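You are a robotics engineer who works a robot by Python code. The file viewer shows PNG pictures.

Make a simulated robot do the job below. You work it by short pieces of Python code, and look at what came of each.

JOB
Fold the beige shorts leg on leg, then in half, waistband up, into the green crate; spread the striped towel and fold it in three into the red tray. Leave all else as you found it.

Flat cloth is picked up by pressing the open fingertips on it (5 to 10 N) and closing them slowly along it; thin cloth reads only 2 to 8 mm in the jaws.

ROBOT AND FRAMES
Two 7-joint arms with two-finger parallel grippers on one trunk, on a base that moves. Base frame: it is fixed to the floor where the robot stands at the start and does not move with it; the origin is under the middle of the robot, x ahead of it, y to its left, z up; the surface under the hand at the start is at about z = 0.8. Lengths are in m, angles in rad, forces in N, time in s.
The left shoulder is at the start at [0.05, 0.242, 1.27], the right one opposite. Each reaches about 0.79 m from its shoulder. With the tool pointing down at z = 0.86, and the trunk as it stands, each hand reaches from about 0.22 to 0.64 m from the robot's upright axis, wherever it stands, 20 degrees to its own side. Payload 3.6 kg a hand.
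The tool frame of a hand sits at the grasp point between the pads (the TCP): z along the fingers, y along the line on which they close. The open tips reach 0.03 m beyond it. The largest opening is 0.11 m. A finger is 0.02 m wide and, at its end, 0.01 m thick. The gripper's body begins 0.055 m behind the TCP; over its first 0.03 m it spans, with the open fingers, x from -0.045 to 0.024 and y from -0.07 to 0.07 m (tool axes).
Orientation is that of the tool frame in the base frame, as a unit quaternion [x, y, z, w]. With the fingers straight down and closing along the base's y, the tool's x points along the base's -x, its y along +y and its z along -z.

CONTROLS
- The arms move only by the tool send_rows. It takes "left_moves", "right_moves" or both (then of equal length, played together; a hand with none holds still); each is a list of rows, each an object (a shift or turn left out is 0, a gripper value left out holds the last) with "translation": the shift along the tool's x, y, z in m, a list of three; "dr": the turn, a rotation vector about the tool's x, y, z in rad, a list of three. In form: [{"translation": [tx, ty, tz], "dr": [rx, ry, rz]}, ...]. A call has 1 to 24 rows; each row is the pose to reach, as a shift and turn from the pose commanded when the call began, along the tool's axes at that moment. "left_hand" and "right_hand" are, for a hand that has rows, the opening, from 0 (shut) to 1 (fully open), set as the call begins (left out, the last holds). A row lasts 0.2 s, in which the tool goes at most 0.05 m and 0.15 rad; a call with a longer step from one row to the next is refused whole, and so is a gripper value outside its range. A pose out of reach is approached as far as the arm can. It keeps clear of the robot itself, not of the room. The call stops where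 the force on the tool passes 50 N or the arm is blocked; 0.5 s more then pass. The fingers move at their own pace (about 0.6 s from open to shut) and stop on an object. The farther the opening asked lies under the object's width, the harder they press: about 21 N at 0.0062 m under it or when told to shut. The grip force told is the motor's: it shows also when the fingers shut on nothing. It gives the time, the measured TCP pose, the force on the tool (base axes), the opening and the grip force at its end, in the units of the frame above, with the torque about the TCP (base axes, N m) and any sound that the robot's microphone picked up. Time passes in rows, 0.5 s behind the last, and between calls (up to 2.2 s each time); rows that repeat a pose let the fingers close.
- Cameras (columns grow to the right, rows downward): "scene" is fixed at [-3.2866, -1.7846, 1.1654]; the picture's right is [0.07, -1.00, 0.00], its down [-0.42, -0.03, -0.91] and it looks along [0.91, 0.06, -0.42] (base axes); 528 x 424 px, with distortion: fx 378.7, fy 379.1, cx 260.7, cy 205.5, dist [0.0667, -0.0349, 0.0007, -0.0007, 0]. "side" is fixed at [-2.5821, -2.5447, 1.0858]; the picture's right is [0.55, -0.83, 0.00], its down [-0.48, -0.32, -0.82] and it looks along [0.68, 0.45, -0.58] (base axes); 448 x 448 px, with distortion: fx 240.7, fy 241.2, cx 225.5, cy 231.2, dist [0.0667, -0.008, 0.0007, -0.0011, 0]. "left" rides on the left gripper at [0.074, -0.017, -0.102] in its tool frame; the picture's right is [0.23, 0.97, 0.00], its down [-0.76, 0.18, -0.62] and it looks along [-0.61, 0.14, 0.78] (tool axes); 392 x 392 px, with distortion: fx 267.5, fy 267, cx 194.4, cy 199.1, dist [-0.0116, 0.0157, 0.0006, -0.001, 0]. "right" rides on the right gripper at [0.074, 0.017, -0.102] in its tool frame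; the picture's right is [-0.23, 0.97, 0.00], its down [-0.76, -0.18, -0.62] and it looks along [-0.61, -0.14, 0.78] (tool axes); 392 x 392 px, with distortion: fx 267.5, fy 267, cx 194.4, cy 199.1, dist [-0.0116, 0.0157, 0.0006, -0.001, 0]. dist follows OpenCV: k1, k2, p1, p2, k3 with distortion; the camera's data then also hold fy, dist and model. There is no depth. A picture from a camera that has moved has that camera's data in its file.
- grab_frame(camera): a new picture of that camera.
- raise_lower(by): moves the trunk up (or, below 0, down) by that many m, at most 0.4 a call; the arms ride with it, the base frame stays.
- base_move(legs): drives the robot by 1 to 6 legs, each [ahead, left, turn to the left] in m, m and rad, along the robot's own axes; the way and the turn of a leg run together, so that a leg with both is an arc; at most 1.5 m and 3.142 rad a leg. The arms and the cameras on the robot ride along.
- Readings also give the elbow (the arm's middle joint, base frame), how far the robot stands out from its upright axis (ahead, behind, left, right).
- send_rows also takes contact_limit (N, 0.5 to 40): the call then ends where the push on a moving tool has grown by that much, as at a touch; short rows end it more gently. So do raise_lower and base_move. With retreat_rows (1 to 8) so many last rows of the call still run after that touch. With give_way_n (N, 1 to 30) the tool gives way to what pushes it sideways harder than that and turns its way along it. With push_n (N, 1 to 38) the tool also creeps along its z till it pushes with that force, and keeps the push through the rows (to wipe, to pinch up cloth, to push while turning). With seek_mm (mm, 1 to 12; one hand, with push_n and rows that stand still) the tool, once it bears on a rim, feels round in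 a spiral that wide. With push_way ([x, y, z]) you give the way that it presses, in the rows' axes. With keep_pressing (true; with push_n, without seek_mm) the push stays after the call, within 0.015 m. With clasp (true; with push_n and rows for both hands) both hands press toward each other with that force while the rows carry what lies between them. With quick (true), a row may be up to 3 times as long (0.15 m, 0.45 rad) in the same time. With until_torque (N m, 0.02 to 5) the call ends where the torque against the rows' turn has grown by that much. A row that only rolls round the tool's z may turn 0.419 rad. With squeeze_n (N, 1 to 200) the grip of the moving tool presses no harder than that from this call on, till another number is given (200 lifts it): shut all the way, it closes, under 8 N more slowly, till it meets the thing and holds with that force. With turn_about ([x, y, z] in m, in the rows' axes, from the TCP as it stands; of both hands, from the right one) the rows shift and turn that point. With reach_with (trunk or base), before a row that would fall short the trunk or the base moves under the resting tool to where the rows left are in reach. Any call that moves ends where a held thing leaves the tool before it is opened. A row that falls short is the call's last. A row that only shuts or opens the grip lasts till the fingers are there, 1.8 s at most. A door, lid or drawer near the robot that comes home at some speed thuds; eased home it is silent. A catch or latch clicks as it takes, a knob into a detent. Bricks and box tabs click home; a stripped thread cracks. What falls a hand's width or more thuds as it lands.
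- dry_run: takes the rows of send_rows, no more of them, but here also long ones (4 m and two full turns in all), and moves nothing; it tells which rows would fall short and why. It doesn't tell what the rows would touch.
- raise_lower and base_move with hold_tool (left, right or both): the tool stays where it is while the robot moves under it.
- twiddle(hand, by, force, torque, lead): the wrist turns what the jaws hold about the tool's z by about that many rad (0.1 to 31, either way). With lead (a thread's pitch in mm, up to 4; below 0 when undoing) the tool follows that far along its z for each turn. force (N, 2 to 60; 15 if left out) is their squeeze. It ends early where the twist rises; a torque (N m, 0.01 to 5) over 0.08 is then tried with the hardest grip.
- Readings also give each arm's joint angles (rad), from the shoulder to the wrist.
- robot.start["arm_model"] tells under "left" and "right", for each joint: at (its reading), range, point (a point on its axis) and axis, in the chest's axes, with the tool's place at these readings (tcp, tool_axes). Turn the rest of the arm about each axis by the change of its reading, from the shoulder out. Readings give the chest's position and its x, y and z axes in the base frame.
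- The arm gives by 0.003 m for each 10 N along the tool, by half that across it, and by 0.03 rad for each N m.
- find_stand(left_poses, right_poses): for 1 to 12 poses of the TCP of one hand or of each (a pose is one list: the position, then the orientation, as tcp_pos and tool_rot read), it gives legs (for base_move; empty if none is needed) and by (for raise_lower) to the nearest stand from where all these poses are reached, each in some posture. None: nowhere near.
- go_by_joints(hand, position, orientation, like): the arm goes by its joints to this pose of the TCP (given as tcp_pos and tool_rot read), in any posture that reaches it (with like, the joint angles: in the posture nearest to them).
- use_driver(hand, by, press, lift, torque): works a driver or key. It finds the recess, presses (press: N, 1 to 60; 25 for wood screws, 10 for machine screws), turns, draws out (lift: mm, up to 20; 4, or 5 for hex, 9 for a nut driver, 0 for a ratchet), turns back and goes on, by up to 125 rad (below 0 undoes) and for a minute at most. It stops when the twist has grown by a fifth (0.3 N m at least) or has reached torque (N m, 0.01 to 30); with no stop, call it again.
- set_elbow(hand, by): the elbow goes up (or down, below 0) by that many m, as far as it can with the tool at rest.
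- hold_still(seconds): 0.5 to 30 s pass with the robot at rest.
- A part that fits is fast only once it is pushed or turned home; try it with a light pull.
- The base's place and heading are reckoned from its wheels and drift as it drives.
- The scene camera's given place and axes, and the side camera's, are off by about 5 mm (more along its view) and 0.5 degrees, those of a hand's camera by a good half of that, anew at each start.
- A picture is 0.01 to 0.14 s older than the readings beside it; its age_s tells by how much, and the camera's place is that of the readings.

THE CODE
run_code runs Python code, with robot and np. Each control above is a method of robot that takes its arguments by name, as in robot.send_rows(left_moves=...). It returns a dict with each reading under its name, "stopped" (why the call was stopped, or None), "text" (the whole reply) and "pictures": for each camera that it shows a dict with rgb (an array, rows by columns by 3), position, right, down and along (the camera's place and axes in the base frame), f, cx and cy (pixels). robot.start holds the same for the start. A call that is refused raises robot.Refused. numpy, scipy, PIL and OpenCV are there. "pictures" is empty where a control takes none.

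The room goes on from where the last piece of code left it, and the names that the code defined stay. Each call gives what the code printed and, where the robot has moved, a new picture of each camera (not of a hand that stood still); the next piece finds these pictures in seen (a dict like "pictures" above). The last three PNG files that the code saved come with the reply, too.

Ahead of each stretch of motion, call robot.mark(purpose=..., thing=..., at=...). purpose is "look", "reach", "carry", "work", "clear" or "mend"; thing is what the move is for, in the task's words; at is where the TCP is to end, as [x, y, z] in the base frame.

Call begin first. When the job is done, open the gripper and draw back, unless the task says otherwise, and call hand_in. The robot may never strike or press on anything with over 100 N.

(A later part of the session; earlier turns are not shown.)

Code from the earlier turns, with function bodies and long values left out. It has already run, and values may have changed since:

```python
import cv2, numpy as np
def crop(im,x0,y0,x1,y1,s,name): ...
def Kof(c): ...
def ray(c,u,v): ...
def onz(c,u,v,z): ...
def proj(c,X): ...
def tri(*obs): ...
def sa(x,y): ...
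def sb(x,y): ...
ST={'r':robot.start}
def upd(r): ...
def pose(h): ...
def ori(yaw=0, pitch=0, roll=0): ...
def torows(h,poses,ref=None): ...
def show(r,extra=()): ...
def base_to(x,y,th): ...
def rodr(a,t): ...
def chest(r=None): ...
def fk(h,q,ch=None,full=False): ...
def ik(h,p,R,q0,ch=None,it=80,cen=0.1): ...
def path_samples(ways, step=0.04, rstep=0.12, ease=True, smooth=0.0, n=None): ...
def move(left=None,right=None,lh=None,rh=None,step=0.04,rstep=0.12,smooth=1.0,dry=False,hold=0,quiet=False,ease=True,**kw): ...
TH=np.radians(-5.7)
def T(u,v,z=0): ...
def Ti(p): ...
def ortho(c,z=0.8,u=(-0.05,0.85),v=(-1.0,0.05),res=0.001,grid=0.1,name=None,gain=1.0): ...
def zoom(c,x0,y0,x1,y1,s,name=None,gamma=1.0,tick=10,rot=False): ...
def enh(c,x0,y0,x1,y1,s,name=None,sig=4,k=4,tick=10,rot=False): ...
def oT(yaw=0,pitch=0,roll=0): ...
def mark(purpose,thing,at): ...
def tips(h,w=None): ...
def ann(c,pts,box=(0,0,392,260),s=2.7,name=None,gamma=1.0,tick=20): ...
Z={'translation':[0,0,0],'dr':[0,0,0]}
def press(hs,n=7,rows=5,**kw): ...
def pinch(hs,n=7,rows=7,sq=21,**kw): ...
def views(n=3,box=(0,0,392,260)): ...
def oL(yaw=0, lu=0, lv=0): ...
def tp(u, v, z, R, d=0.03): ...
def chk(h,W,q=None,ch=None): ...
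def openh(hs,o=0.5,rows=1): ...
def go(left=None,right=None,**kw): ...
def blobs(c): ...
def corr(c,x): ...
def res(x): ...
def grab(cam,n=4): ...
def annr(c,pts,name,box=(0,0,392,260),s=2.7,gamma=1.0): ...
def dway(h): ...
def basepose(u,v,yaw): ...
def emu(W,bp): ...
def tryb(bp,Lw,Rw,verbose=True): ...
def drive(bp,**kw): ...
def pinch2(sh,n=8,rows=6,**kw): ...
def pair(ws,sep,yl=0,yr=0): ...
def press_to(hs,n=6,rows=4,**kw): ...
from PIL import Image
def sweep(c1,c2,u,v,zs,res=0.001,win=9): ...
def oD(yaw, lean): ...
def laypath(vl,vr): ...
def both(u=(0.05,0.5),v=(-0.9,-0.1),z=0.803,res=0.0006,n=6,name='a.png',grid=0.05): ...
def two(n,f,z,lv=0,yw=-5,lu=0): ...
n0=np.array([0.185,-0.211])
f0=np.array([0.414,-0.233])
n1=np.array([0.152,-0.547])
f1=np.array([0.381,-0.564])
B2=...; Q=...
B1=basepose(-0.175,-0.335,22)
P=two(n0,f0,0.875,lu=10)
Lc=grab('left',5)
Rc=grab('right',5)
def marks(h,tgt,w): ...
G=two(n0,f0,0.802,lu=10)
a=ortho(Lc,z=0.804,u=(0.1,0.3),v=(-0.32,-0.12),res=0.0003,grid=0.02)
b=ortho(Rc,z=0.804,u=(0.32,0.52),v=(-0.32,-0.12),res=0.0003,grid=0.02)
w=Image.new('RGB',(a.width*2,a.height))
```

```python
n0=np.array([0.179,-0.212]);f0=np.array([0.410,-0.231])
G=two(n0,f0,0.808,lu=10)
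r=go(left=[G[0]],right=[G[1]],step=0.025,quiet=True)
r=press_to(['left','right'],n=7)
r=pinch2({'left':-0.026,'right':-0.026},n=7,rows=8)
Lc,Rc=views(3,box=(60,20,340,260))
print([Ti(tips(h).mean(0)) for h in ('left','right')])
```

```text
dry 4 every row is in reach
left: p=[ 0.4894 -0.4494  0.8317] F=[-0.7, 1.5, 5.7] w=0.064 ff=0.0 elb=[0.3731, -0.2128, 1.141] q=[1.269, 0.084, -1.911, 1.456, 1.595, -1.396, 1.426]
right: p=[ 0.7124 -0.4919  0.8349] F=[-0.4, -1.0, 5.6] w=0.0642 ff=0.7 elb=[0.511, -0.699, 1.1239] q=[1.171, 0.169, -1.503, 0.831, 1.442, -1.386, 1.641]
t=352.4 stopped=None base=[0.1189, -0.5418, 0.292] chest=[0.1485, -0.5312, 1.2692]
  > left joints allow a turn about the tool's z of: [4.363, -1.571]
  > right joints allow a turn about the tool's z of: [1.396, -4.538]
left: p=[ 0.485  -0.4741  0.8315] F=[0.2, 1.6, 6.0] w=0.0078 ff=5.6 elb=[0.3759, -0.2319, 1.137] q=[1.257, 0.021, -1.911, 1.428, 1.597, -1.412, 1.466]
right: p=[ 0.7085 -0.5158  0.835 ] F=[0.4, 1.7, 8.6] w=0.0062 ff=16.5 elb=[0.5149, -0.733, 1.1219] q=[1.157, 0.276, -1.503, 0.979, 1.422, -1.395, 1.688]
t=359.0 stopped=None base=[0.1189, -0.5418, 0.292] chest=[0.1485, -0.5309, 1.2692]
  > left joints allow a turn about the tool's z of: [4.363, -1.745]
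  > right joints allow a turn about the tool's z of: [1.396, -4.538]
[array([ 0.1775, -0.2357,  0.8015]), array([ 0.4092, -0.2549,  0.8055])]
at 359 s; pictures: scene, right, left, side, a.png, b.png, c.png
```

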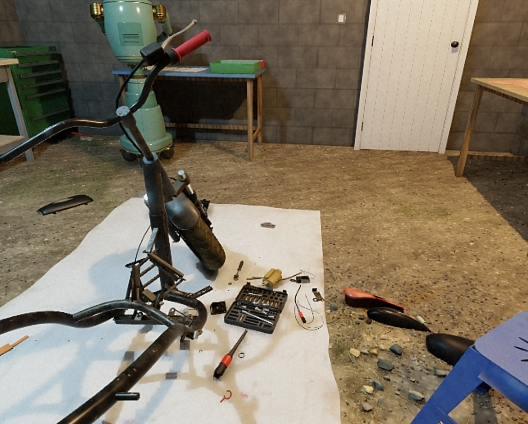

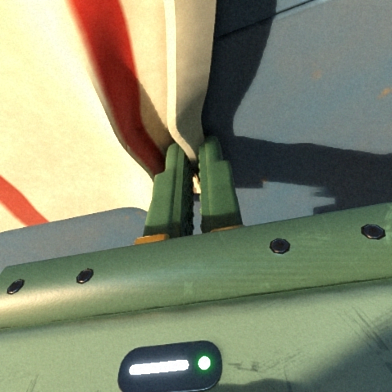

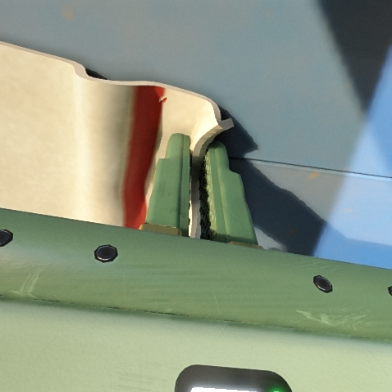

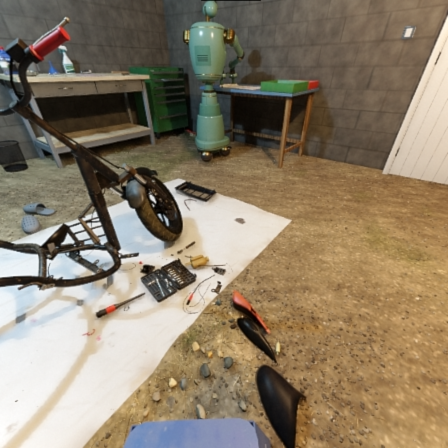

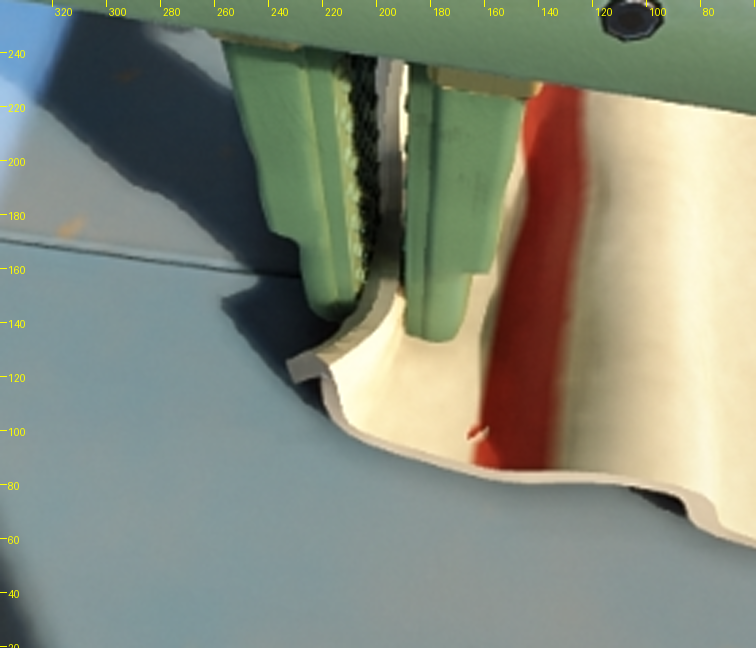

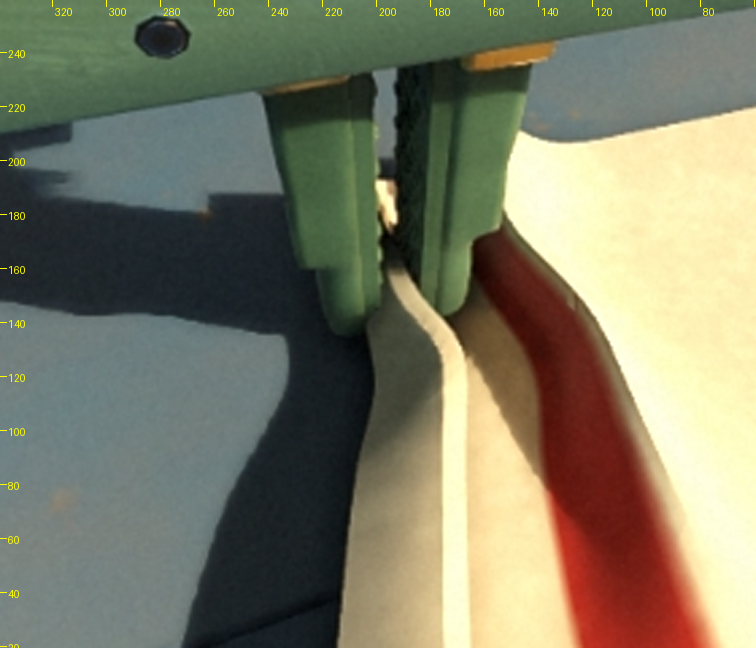

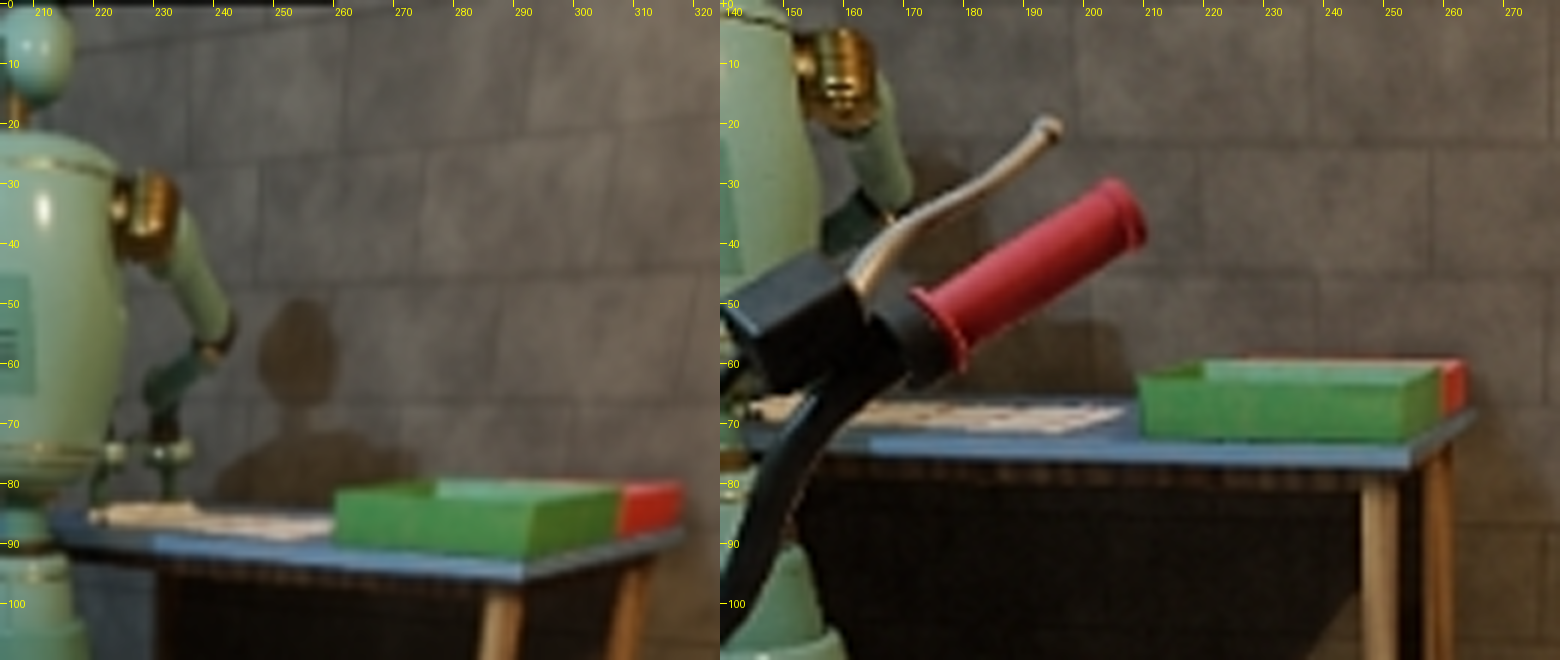

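```python
nc=Ti(tips('left').mean(0))[:2];fc=Ti(tips('right').mean(0))[:2]
n1=np.array([0.149,-0.565]);f1=np.array([0.379,-0.583])
mark('work','striped towel',(two(n1,f1,0.82)[0][0]+two(n1,f1,0.82)[1][0])/2)
r=upd(robot.send_rows(left_moves=[Z]*2,right_moves=[Z]*2,left_hand=0,right_hand=0,squeeze_n=200));show(r)
P=[two(nc+[0,-0.012],fc+[-0.001,-0.012],0.85,lu=10),two(nc+[-0.004,-0.055],fc+[-0.006,-0.055],0.905,lu=10)]
r=go(left=[p[0] for p in P],right=[p[1] for p in P],step=0.02)
Lc,Rc=views(3,box=(0,0,392,260))
```

```text
left: p=[ 0.485  -0.4741  0.8314] F=[0.1, 1.8, 6.3] w=0.0078 ff=5.4 elb=[0.3759, -0.2319, 1.137] q=[1.257, 0.021, -1.911, 1.428, 1.597, -1.412, 1.466]
right: p=[ 0.7084 -0.5158  0.835 ] F=[0.6, 1.8, 8.4] w=0.0062 ff=15.9 elb=[0.5149, -0.733, 1.1219] q=[1.157, 0.276, -1.503, 0.979, 1.422, -1.395, 1.688]
t=359.5 stopped=None base=[0.1189, -0.5418, 0.292] chest=[0.1485, -0.5309, 1.2692]
  > left joints allow a turn about the tool's z of: [4.363, -1.745]
  > right joints allow a turn about the tool's z of: [1.396, -4.538]
dry 8 every row is in reach
left: p=[ 0.4759 -0.5288  0.932 ] F=[-0.2, -0.1, 0.5] w=0.0065 ff=2.6 elb=[0.402, -0.2591, 1.1989] q=[1.454, -0.086, -1.838, 1.56, 1.838, -1.574, 1.684]
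right: p=[ 0.698  -0.5719  0.9302] F=[0.4, -0.1, -0.2] w=0.0052 ff=14.2 elb=[0.5281, -0.819, 1.1671] q=[1.274, 0.569, -1.466, 1.44, 1.595, -1.651, 1.881]
t=361.6 stopped=None base=[0.1189, -0.5418, 0.292] chest=[0.1499, -0.5312, 1.2689]
  > left joints allow a turn about the tool's z of: [4.712, -1.396]
  > right joints allow a turn about the tool's z of: [1.047, -4.887]
at 362 s; pictures: scene, right, left, side, a.png, b.png, c.png
```

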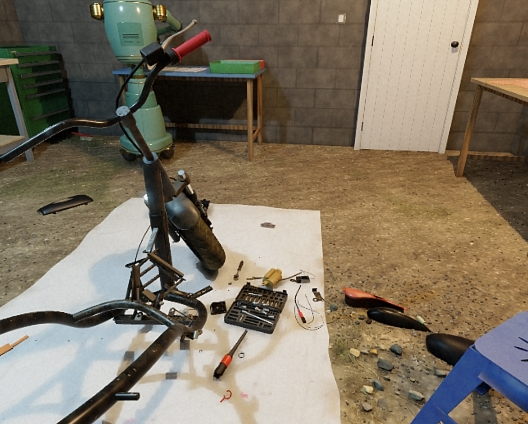

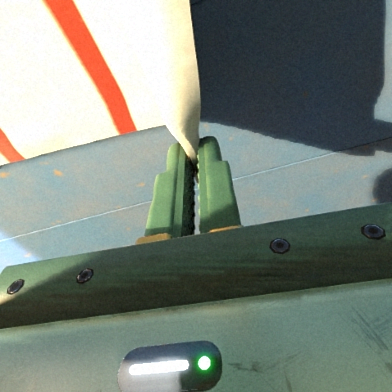

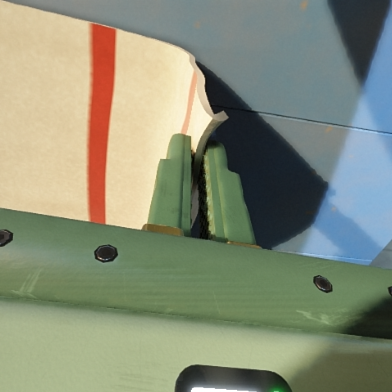

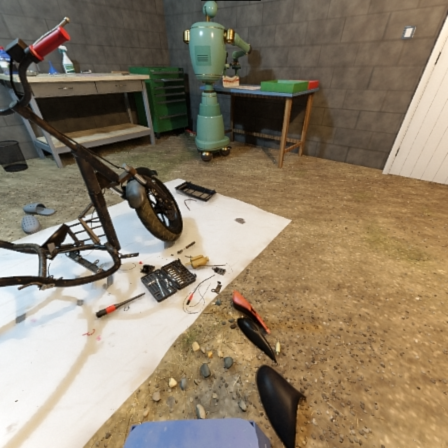

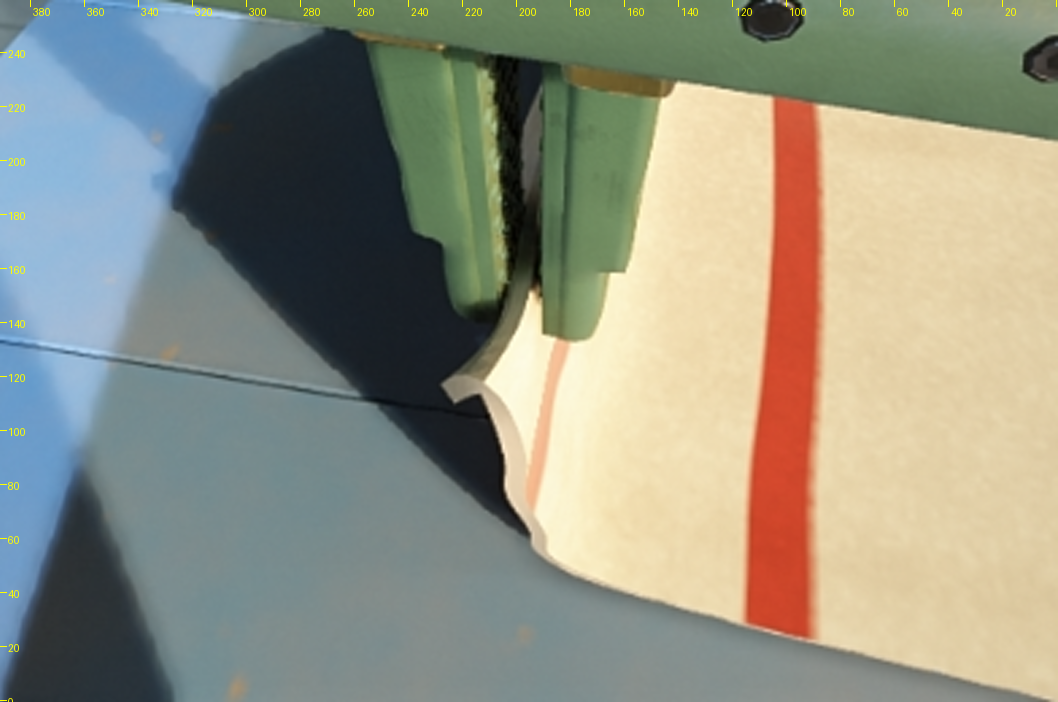

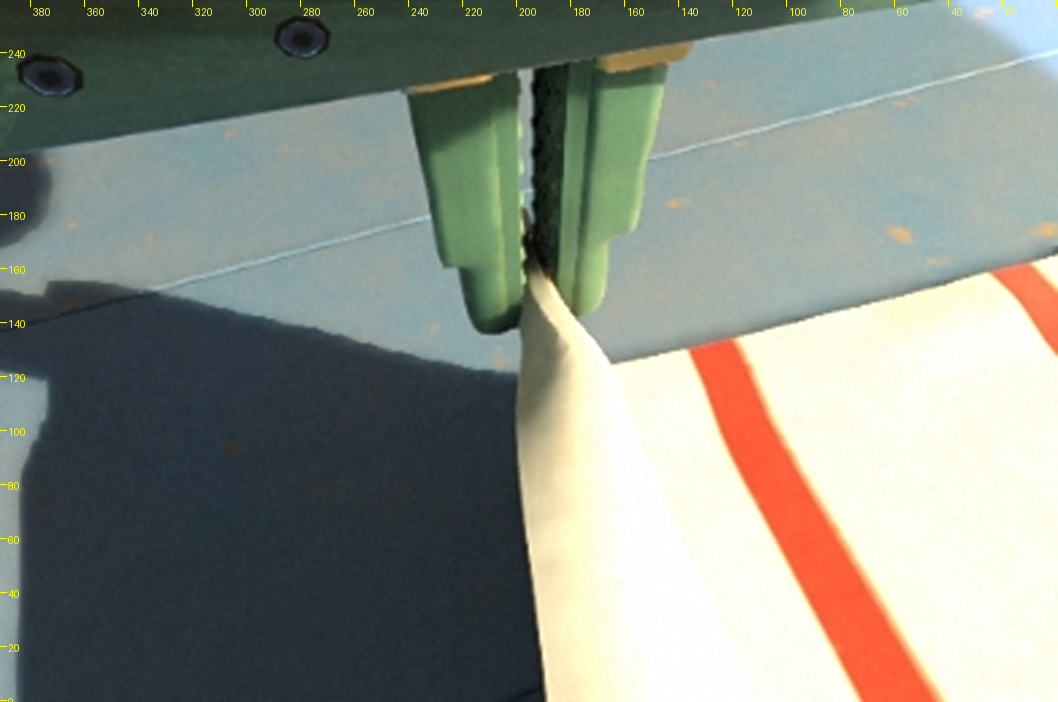

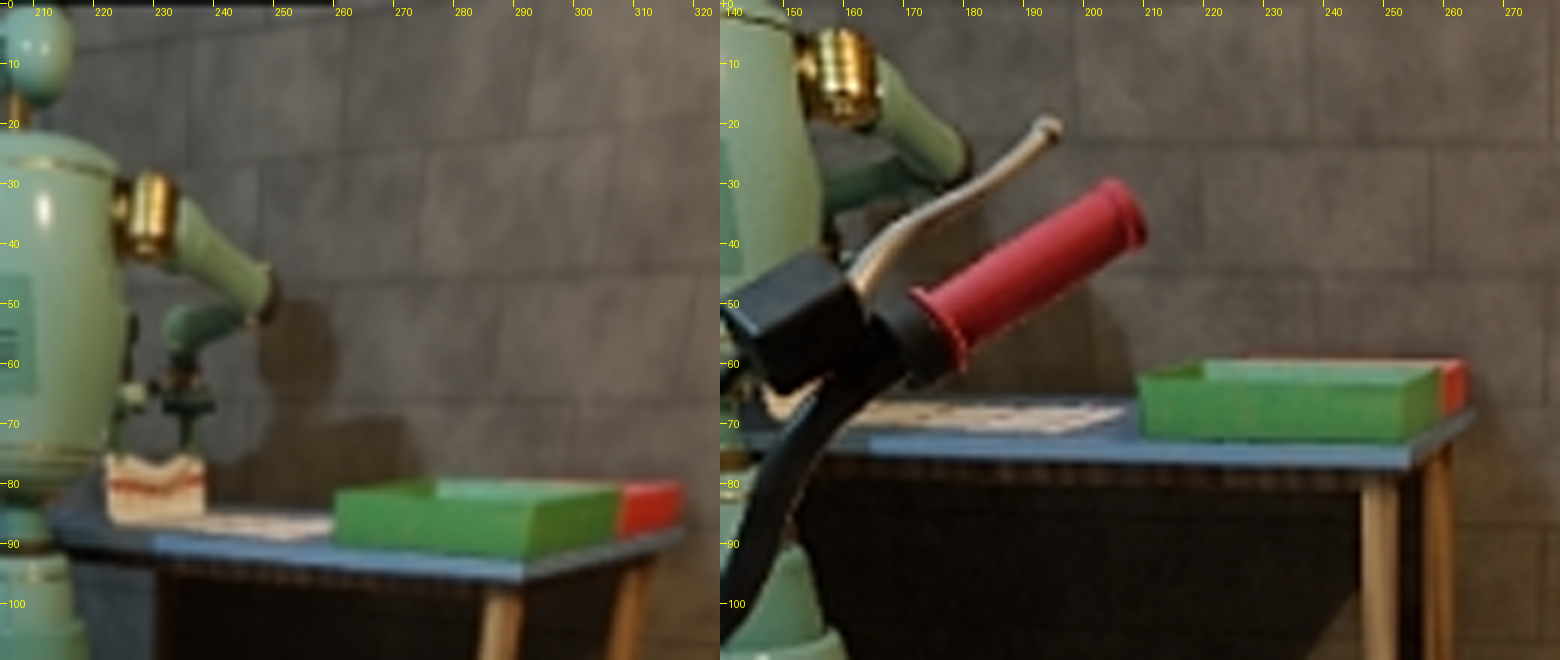

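```python
b=ST['r']['robot x, y, heading'];bt=Ti([b[0],b[1],0])
r=drive(basepose(bt[0]-0.02,bt[1]-0.215,np.degrees(b[2]-TH)))
print([Ti(tips(h).mean(0)) for h in ('left','right')])
Lc,Rc=views(3,box=(0,0,392,260))
a=ortho(Lc,z=0.804,u=(0.05,0.3),v=(-0.72,-0.36),res=0.0005,grid=0.02);b=ortho(Rc,z=0.804,u=(0.28,0.53),v=(-0.72,-0.36),res=0.0005,grid=0.02)
w=Image.new('RGB',(a.width*2,a.height));w.paste(a,(0,0));w.paste(b,(a.width,0));w.save('c.png')
```

```text
left: p=[ 0.4333 -0.7437  0.9318] F=[0.0, 0.1, 0.3] w=0.0065 ff=2.4 elb=[0.3579, -0.475, 1.199] q=[1.454, -0.086, -1.838, 1.559, 1.838, -1.574, 1.684]
right: p=[ 0.6547 -0.7861  0.9305] F=[0.3, -0.1, 0.0] w=0.0052 ff=13.7 elb=[0.486, -1.035, 1.1668] q=[1.276, 0.571, -1.466, 1.443, 1.595, -1.653, 1.885]
t=364.2 stopped=None base=[0.0762, -0.7565, 0.291] chest=[0.1071, -0.7457, 1.2687]
base in table [-0.2014 -0.5573] 22.373071838306952
[array([ 0.1525, -0.5092,  0.9018]), array([ 0.3823, -0.5293,  0.9009])]
at 365 s; pictures: scene, right, left, side, a.png, b.png, c.png
```

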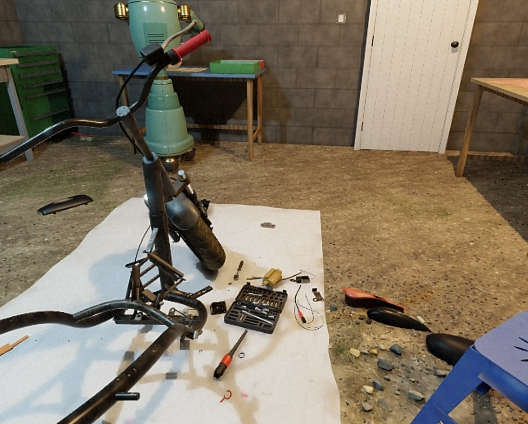

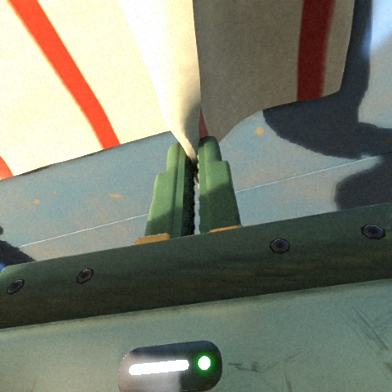

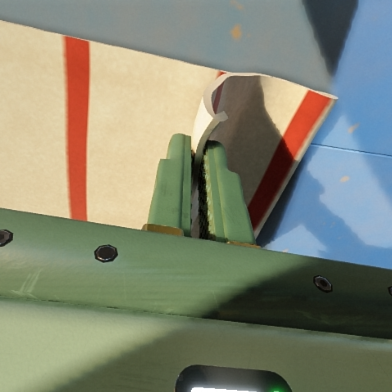

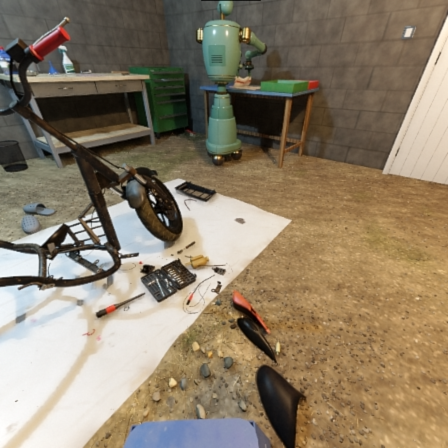

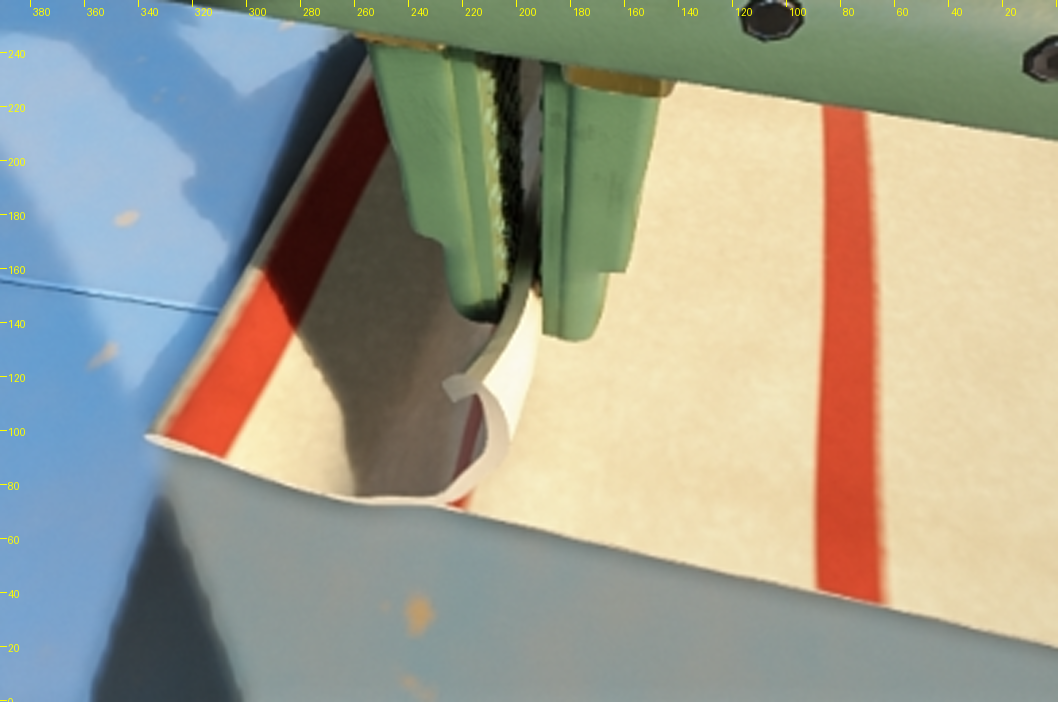

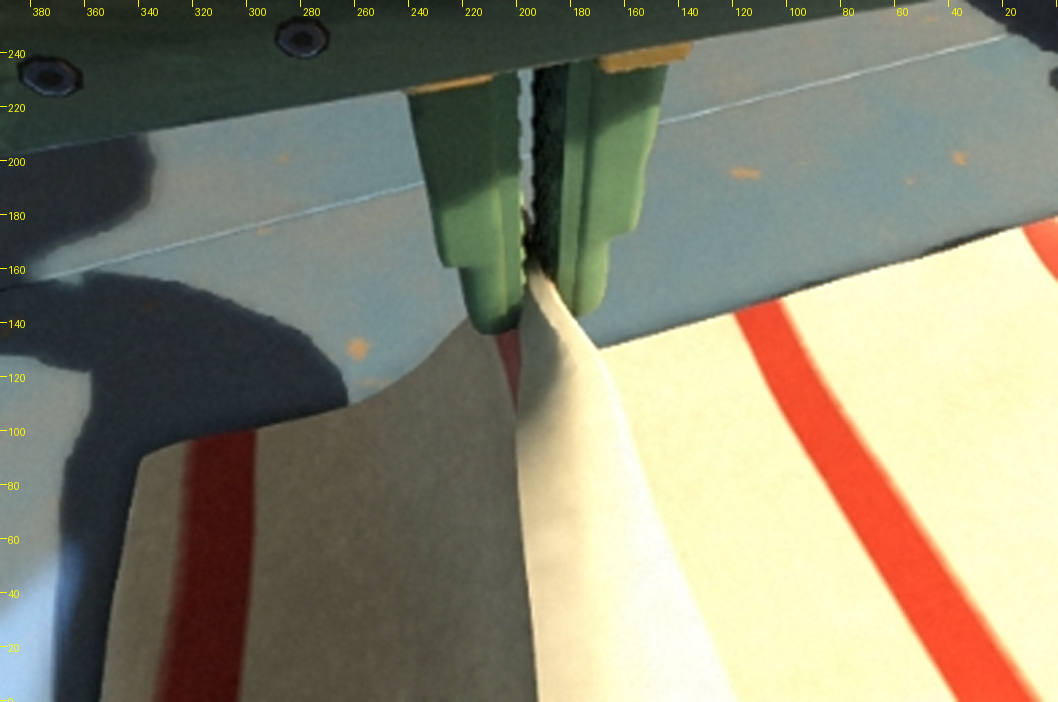

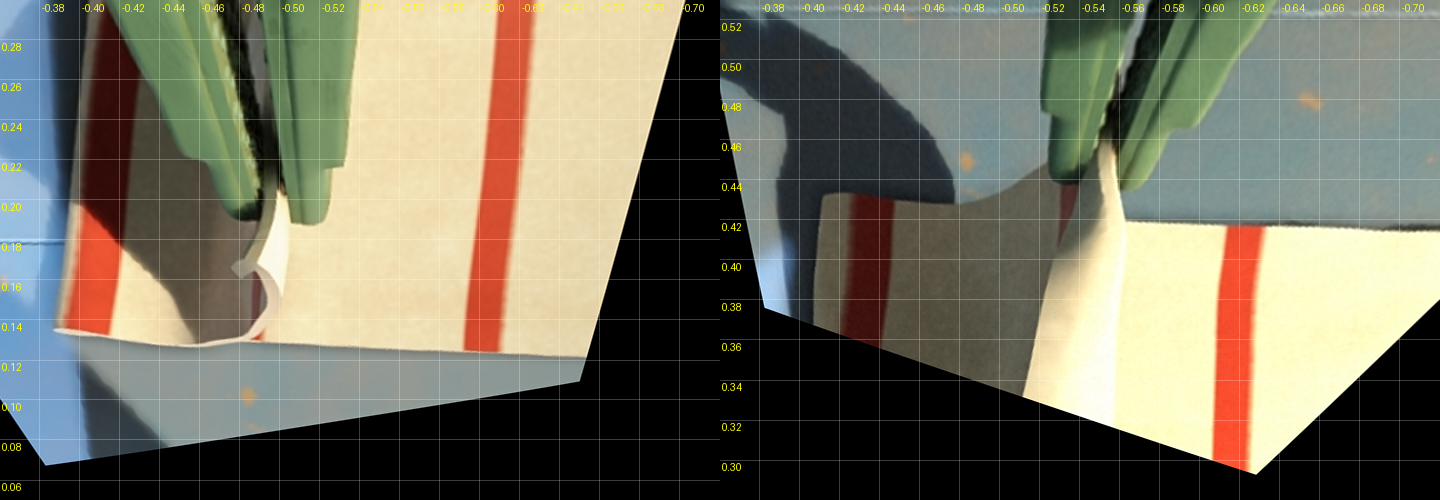

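```python
n1=np.array([0.152,-0.560]);f1=np.array([0.385,-0.578])
Q=[two(n1+[0,0.022],f1+[0,0.022],0.865,lv=6,lu=10),two(n1,f1,0.817,lv=12,lu=10)]
r=go(left=[p[0] for p in Q],right=[p[1] for p in Q],step=0.02)
Lc,Rc=views(3,box=(0,0,392,260))
```

```text
dry 7 every row is in reach
left: p=[ 0.4266 -0.8015  0.8461] F=[0.1, 0.1, 0.4] w=0.0065 ff=2.8 elb=[0.3232, -0.586, 1.125] q=[1.141, -0.415, -1.876, 1.052, 1.672, -1.784, 1.688]
right: p=[ 0.6516 -0.8416  0.8455] F=[0.2, -0.4, 0.7] w=0.0052 ff=13.7 elb=[0.4472, -1.0928, 1.1249] q=[1.028, 0.74, -1.384, 1.435, 1.386, -1.178, 1.555]
t=367.2 stopped=None base=[0.0762, -0.7562, 0.291] chest=[0.1065, -0.7469, 1.2688]
  > left joints allow a turn about the tool's z of: [4.538, -1.222]
  > right joints allow a turn about the tool's z of: [1.396, -4.538]
at 367 s; pictures: scene, right, left, side, a.png, b.png, c.png
```

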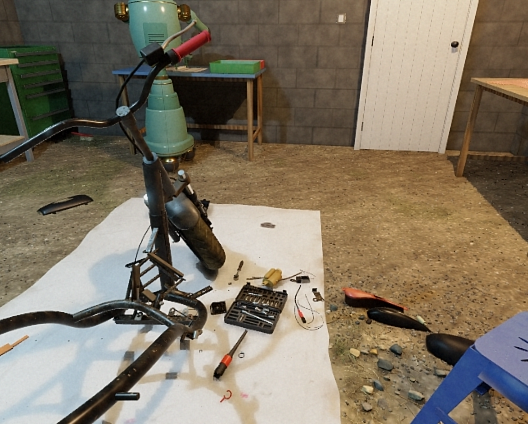

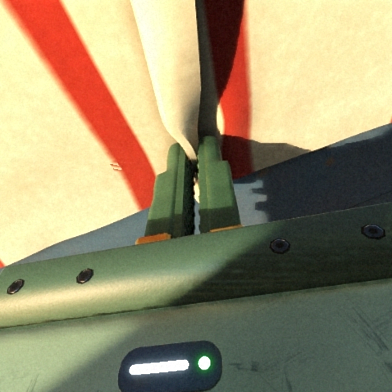

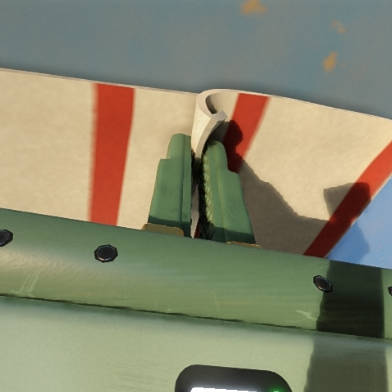

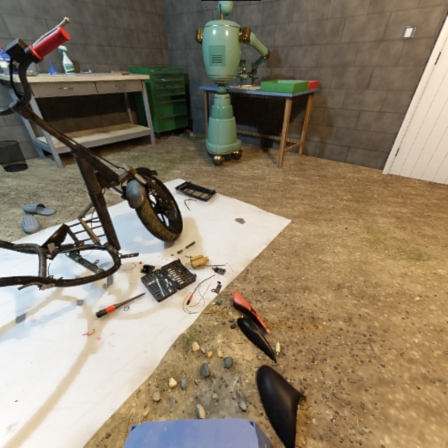

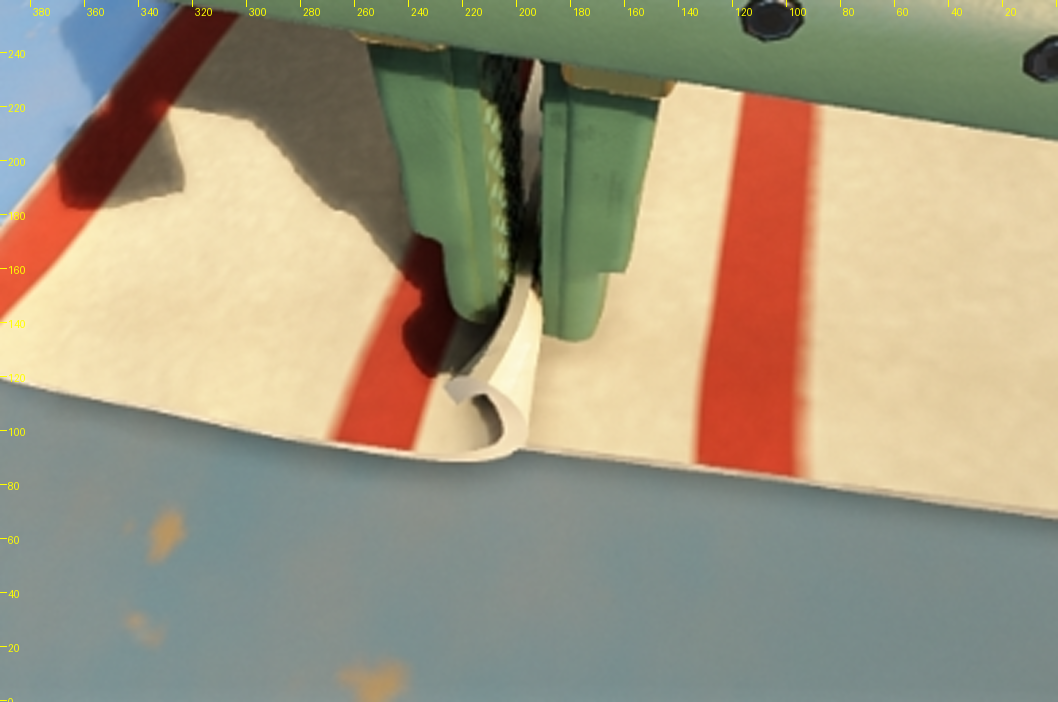

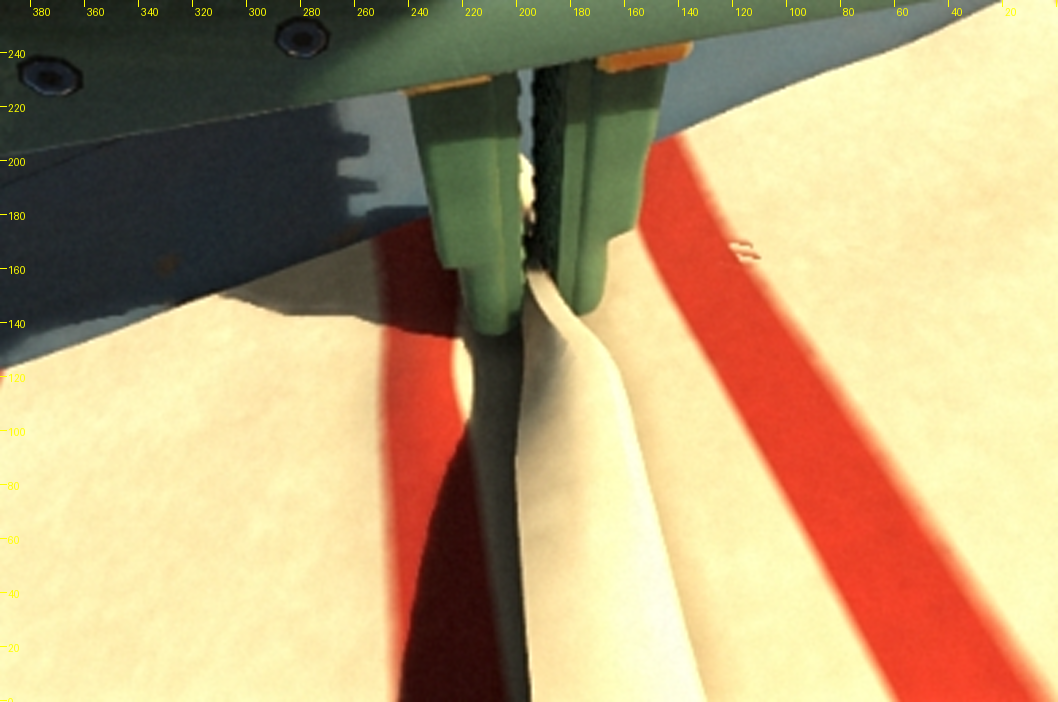

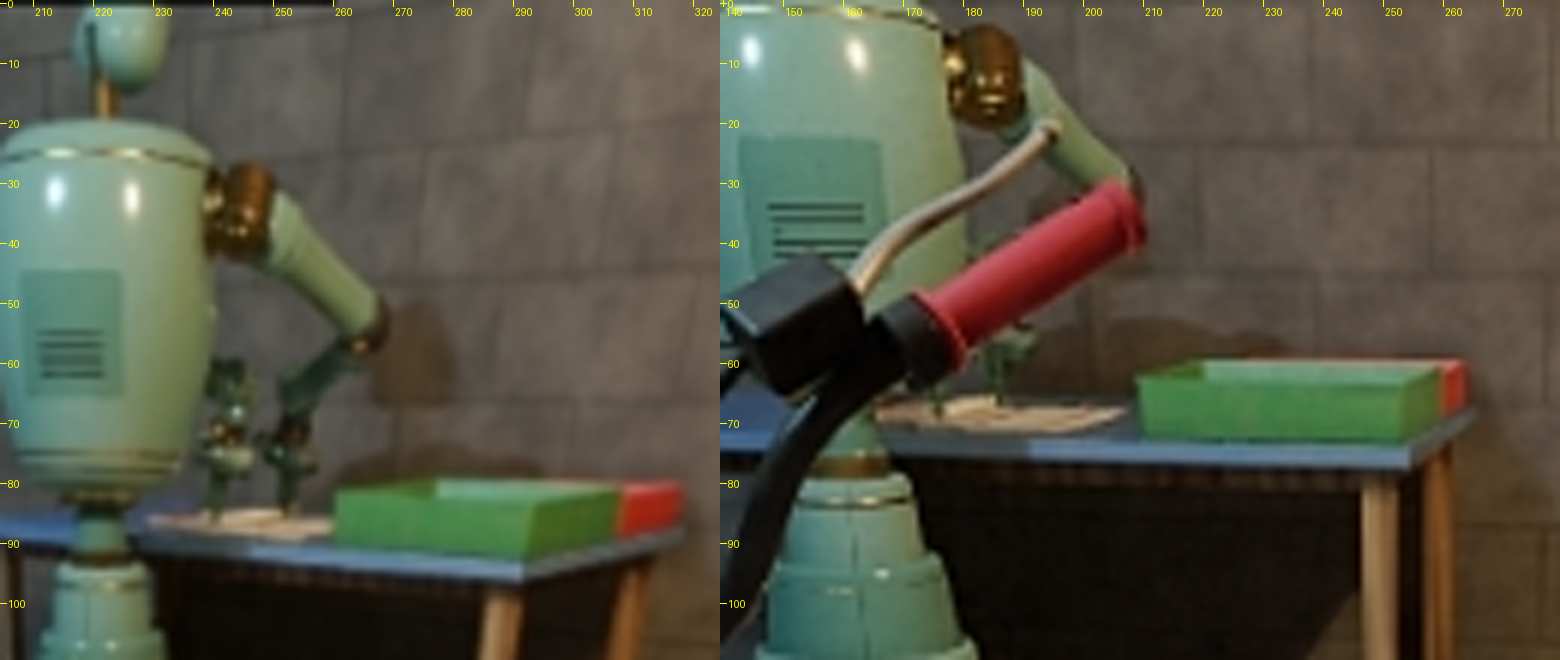

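```python
for n,c,x,y,z in [('L flap stripe',Lc,254,95,0.81),('L bottom stripe',Lc,115,85,0.804),('L flap stripe4',Lc,380,170,0.815),('R flap stripe',Rc,237,130,0.81),('R bottom stripe',Rc,147,190,0.804),('R flap edge',Rc,350,137,0.81)]:
    print(n,Ti(onz(c,x,y,z)))
a=ortho(Lc,z=0.81,u=(0.08,0.3),v=(-0.68,-0.34),res=0.0005,grid=0.02);b=ortho(Rc,z=0.81,u=(0.28,0.5),v=(-0.68,-0.34),res=0.0005,grid=0.02)
w=Image.new('RGB',(a.width*2,a.height));w.paste(a,(0,0));w.paste(b,(a.width,0));w.save('c.png')
```

```text
L flap stripe [ 0.1211 -0.529   0.81  ]
L bottom stripe [ 0.1244 -0.6002  0.804 ]
L flap stripe4 [ 0.1639 -0.4156  0.815 ]
R flap stripe [ 0.3839 -0.5519  0.81  ]
R bottom stripe [ 0.4043 -0.6174  0.804 ]
R flap edge [ 0.4261 -0.4771  0.81  ]
at 367 s; pictures: c.png
```

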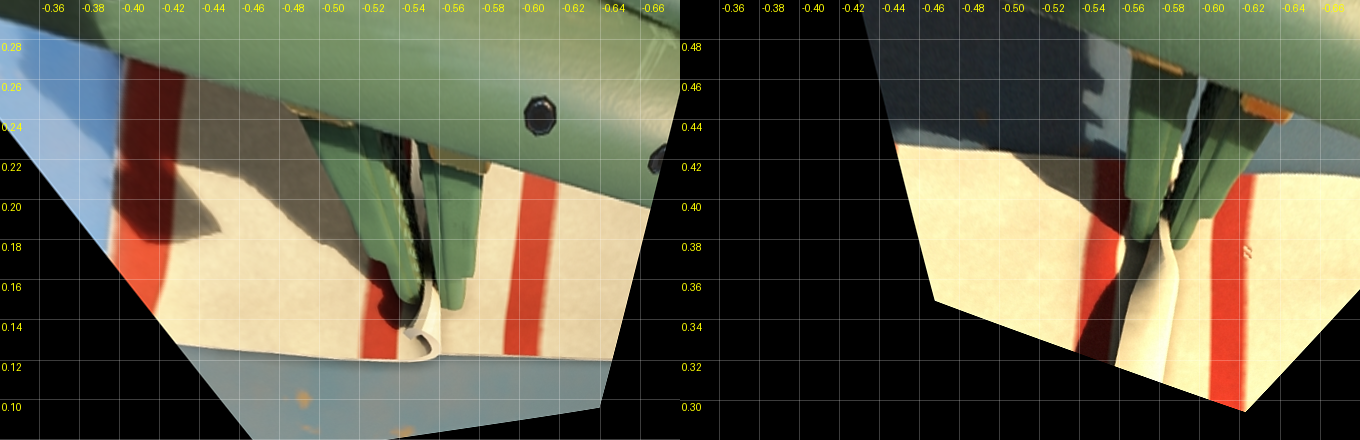

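```python
n2=n1+[0.002,0.026];f2=f1+[0.002,0.026]
Q=[two(n2,f2,0.819,lv=14,lu=10)]
r=go(left=[p[0] for p in Q],right=[p[1] for p in Q],step=0.01,quiet=True)
Lc=grab('left',3);Rc=grab('right',3)
a=ortho(Lc,z=0.81,u=(0.08,0.3),v=(-0.68,-0.34),res=0.0005,grid=0.02);b=ortho(Rc,z=0.81,u=(0.28,0.5),v=(-0.68,-0.34),res=0.0005,grid=0.02)
w=Image.new('RGB',(a.width*2,a.height));w.paste(a,(0,0));w.paste(b,(a.width,0));w.save('c.png')
Q=[two(n2+[0,-0.004],f2+[0,-0.004],0.835,lv=13,lu=10),two(n2+[0.005,-0.01],f2+[0.005,-0.01],0.90,lv=6,lu=10),two(n2+[0.02,0],f2+[0.015,0],0.96,lv=0,lu=10)]
mark('clear','striped towel',(Q[-1][0][0]+Q[-1][1][0])/2)
move(left=[p[0] for p in Q],right=[p[1] for p in Q],dry=True)
r=upd(robot.send_rows(left_moves=[Z]*2,right_moves=[Z]*2,left_hand=0.45,right_hand=0.45,squeeze_n=200))
r=go(left=[p[0] for p in Q],right=[p[1] for p in Q],step=0.025,lh=0.58,rh=0.58)
Lc,Rc=both(u=(0.05,0.5),v=(-0.85,-0.3),z=0.808)
```

```text
dry 4 every row is in reach
dry 5 every row is in reach
dry 7 every row is in reach
left: p=[ 0.4513 -0.771   0.991 ] F=[-0.3, 0.3, 0.4] w=0.0637 ff=0.1 elb=[0.36, -0.498, 1.199] q=[1.433, -0.159, -1.627, 1.478, 1.946, -1.866, 1.761]
right: p=[ 0.6715 -0.8108  0.9894] F=[0.2, 0.0, -0.3] w=0.0632 ff=0.0 elb=[0.489, -1.0561, 1.195] q=[1.365, 0.648, -1.415, 1.494, 1.726, -1.77, 1.876]
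t=372.0 stopped=None base=[0.0762, -0.7562, 0.291] chest=[0.1066, -0.7466, 1.2688]
  > left joints allow a turn about the tool's z of: [5.061, -1.745]
  > right joints allow a turn about the tool's z of: [1.047, -4.887]
at 372 s; pictures: scene, right, left, side, c.png, a.png, b.png
```

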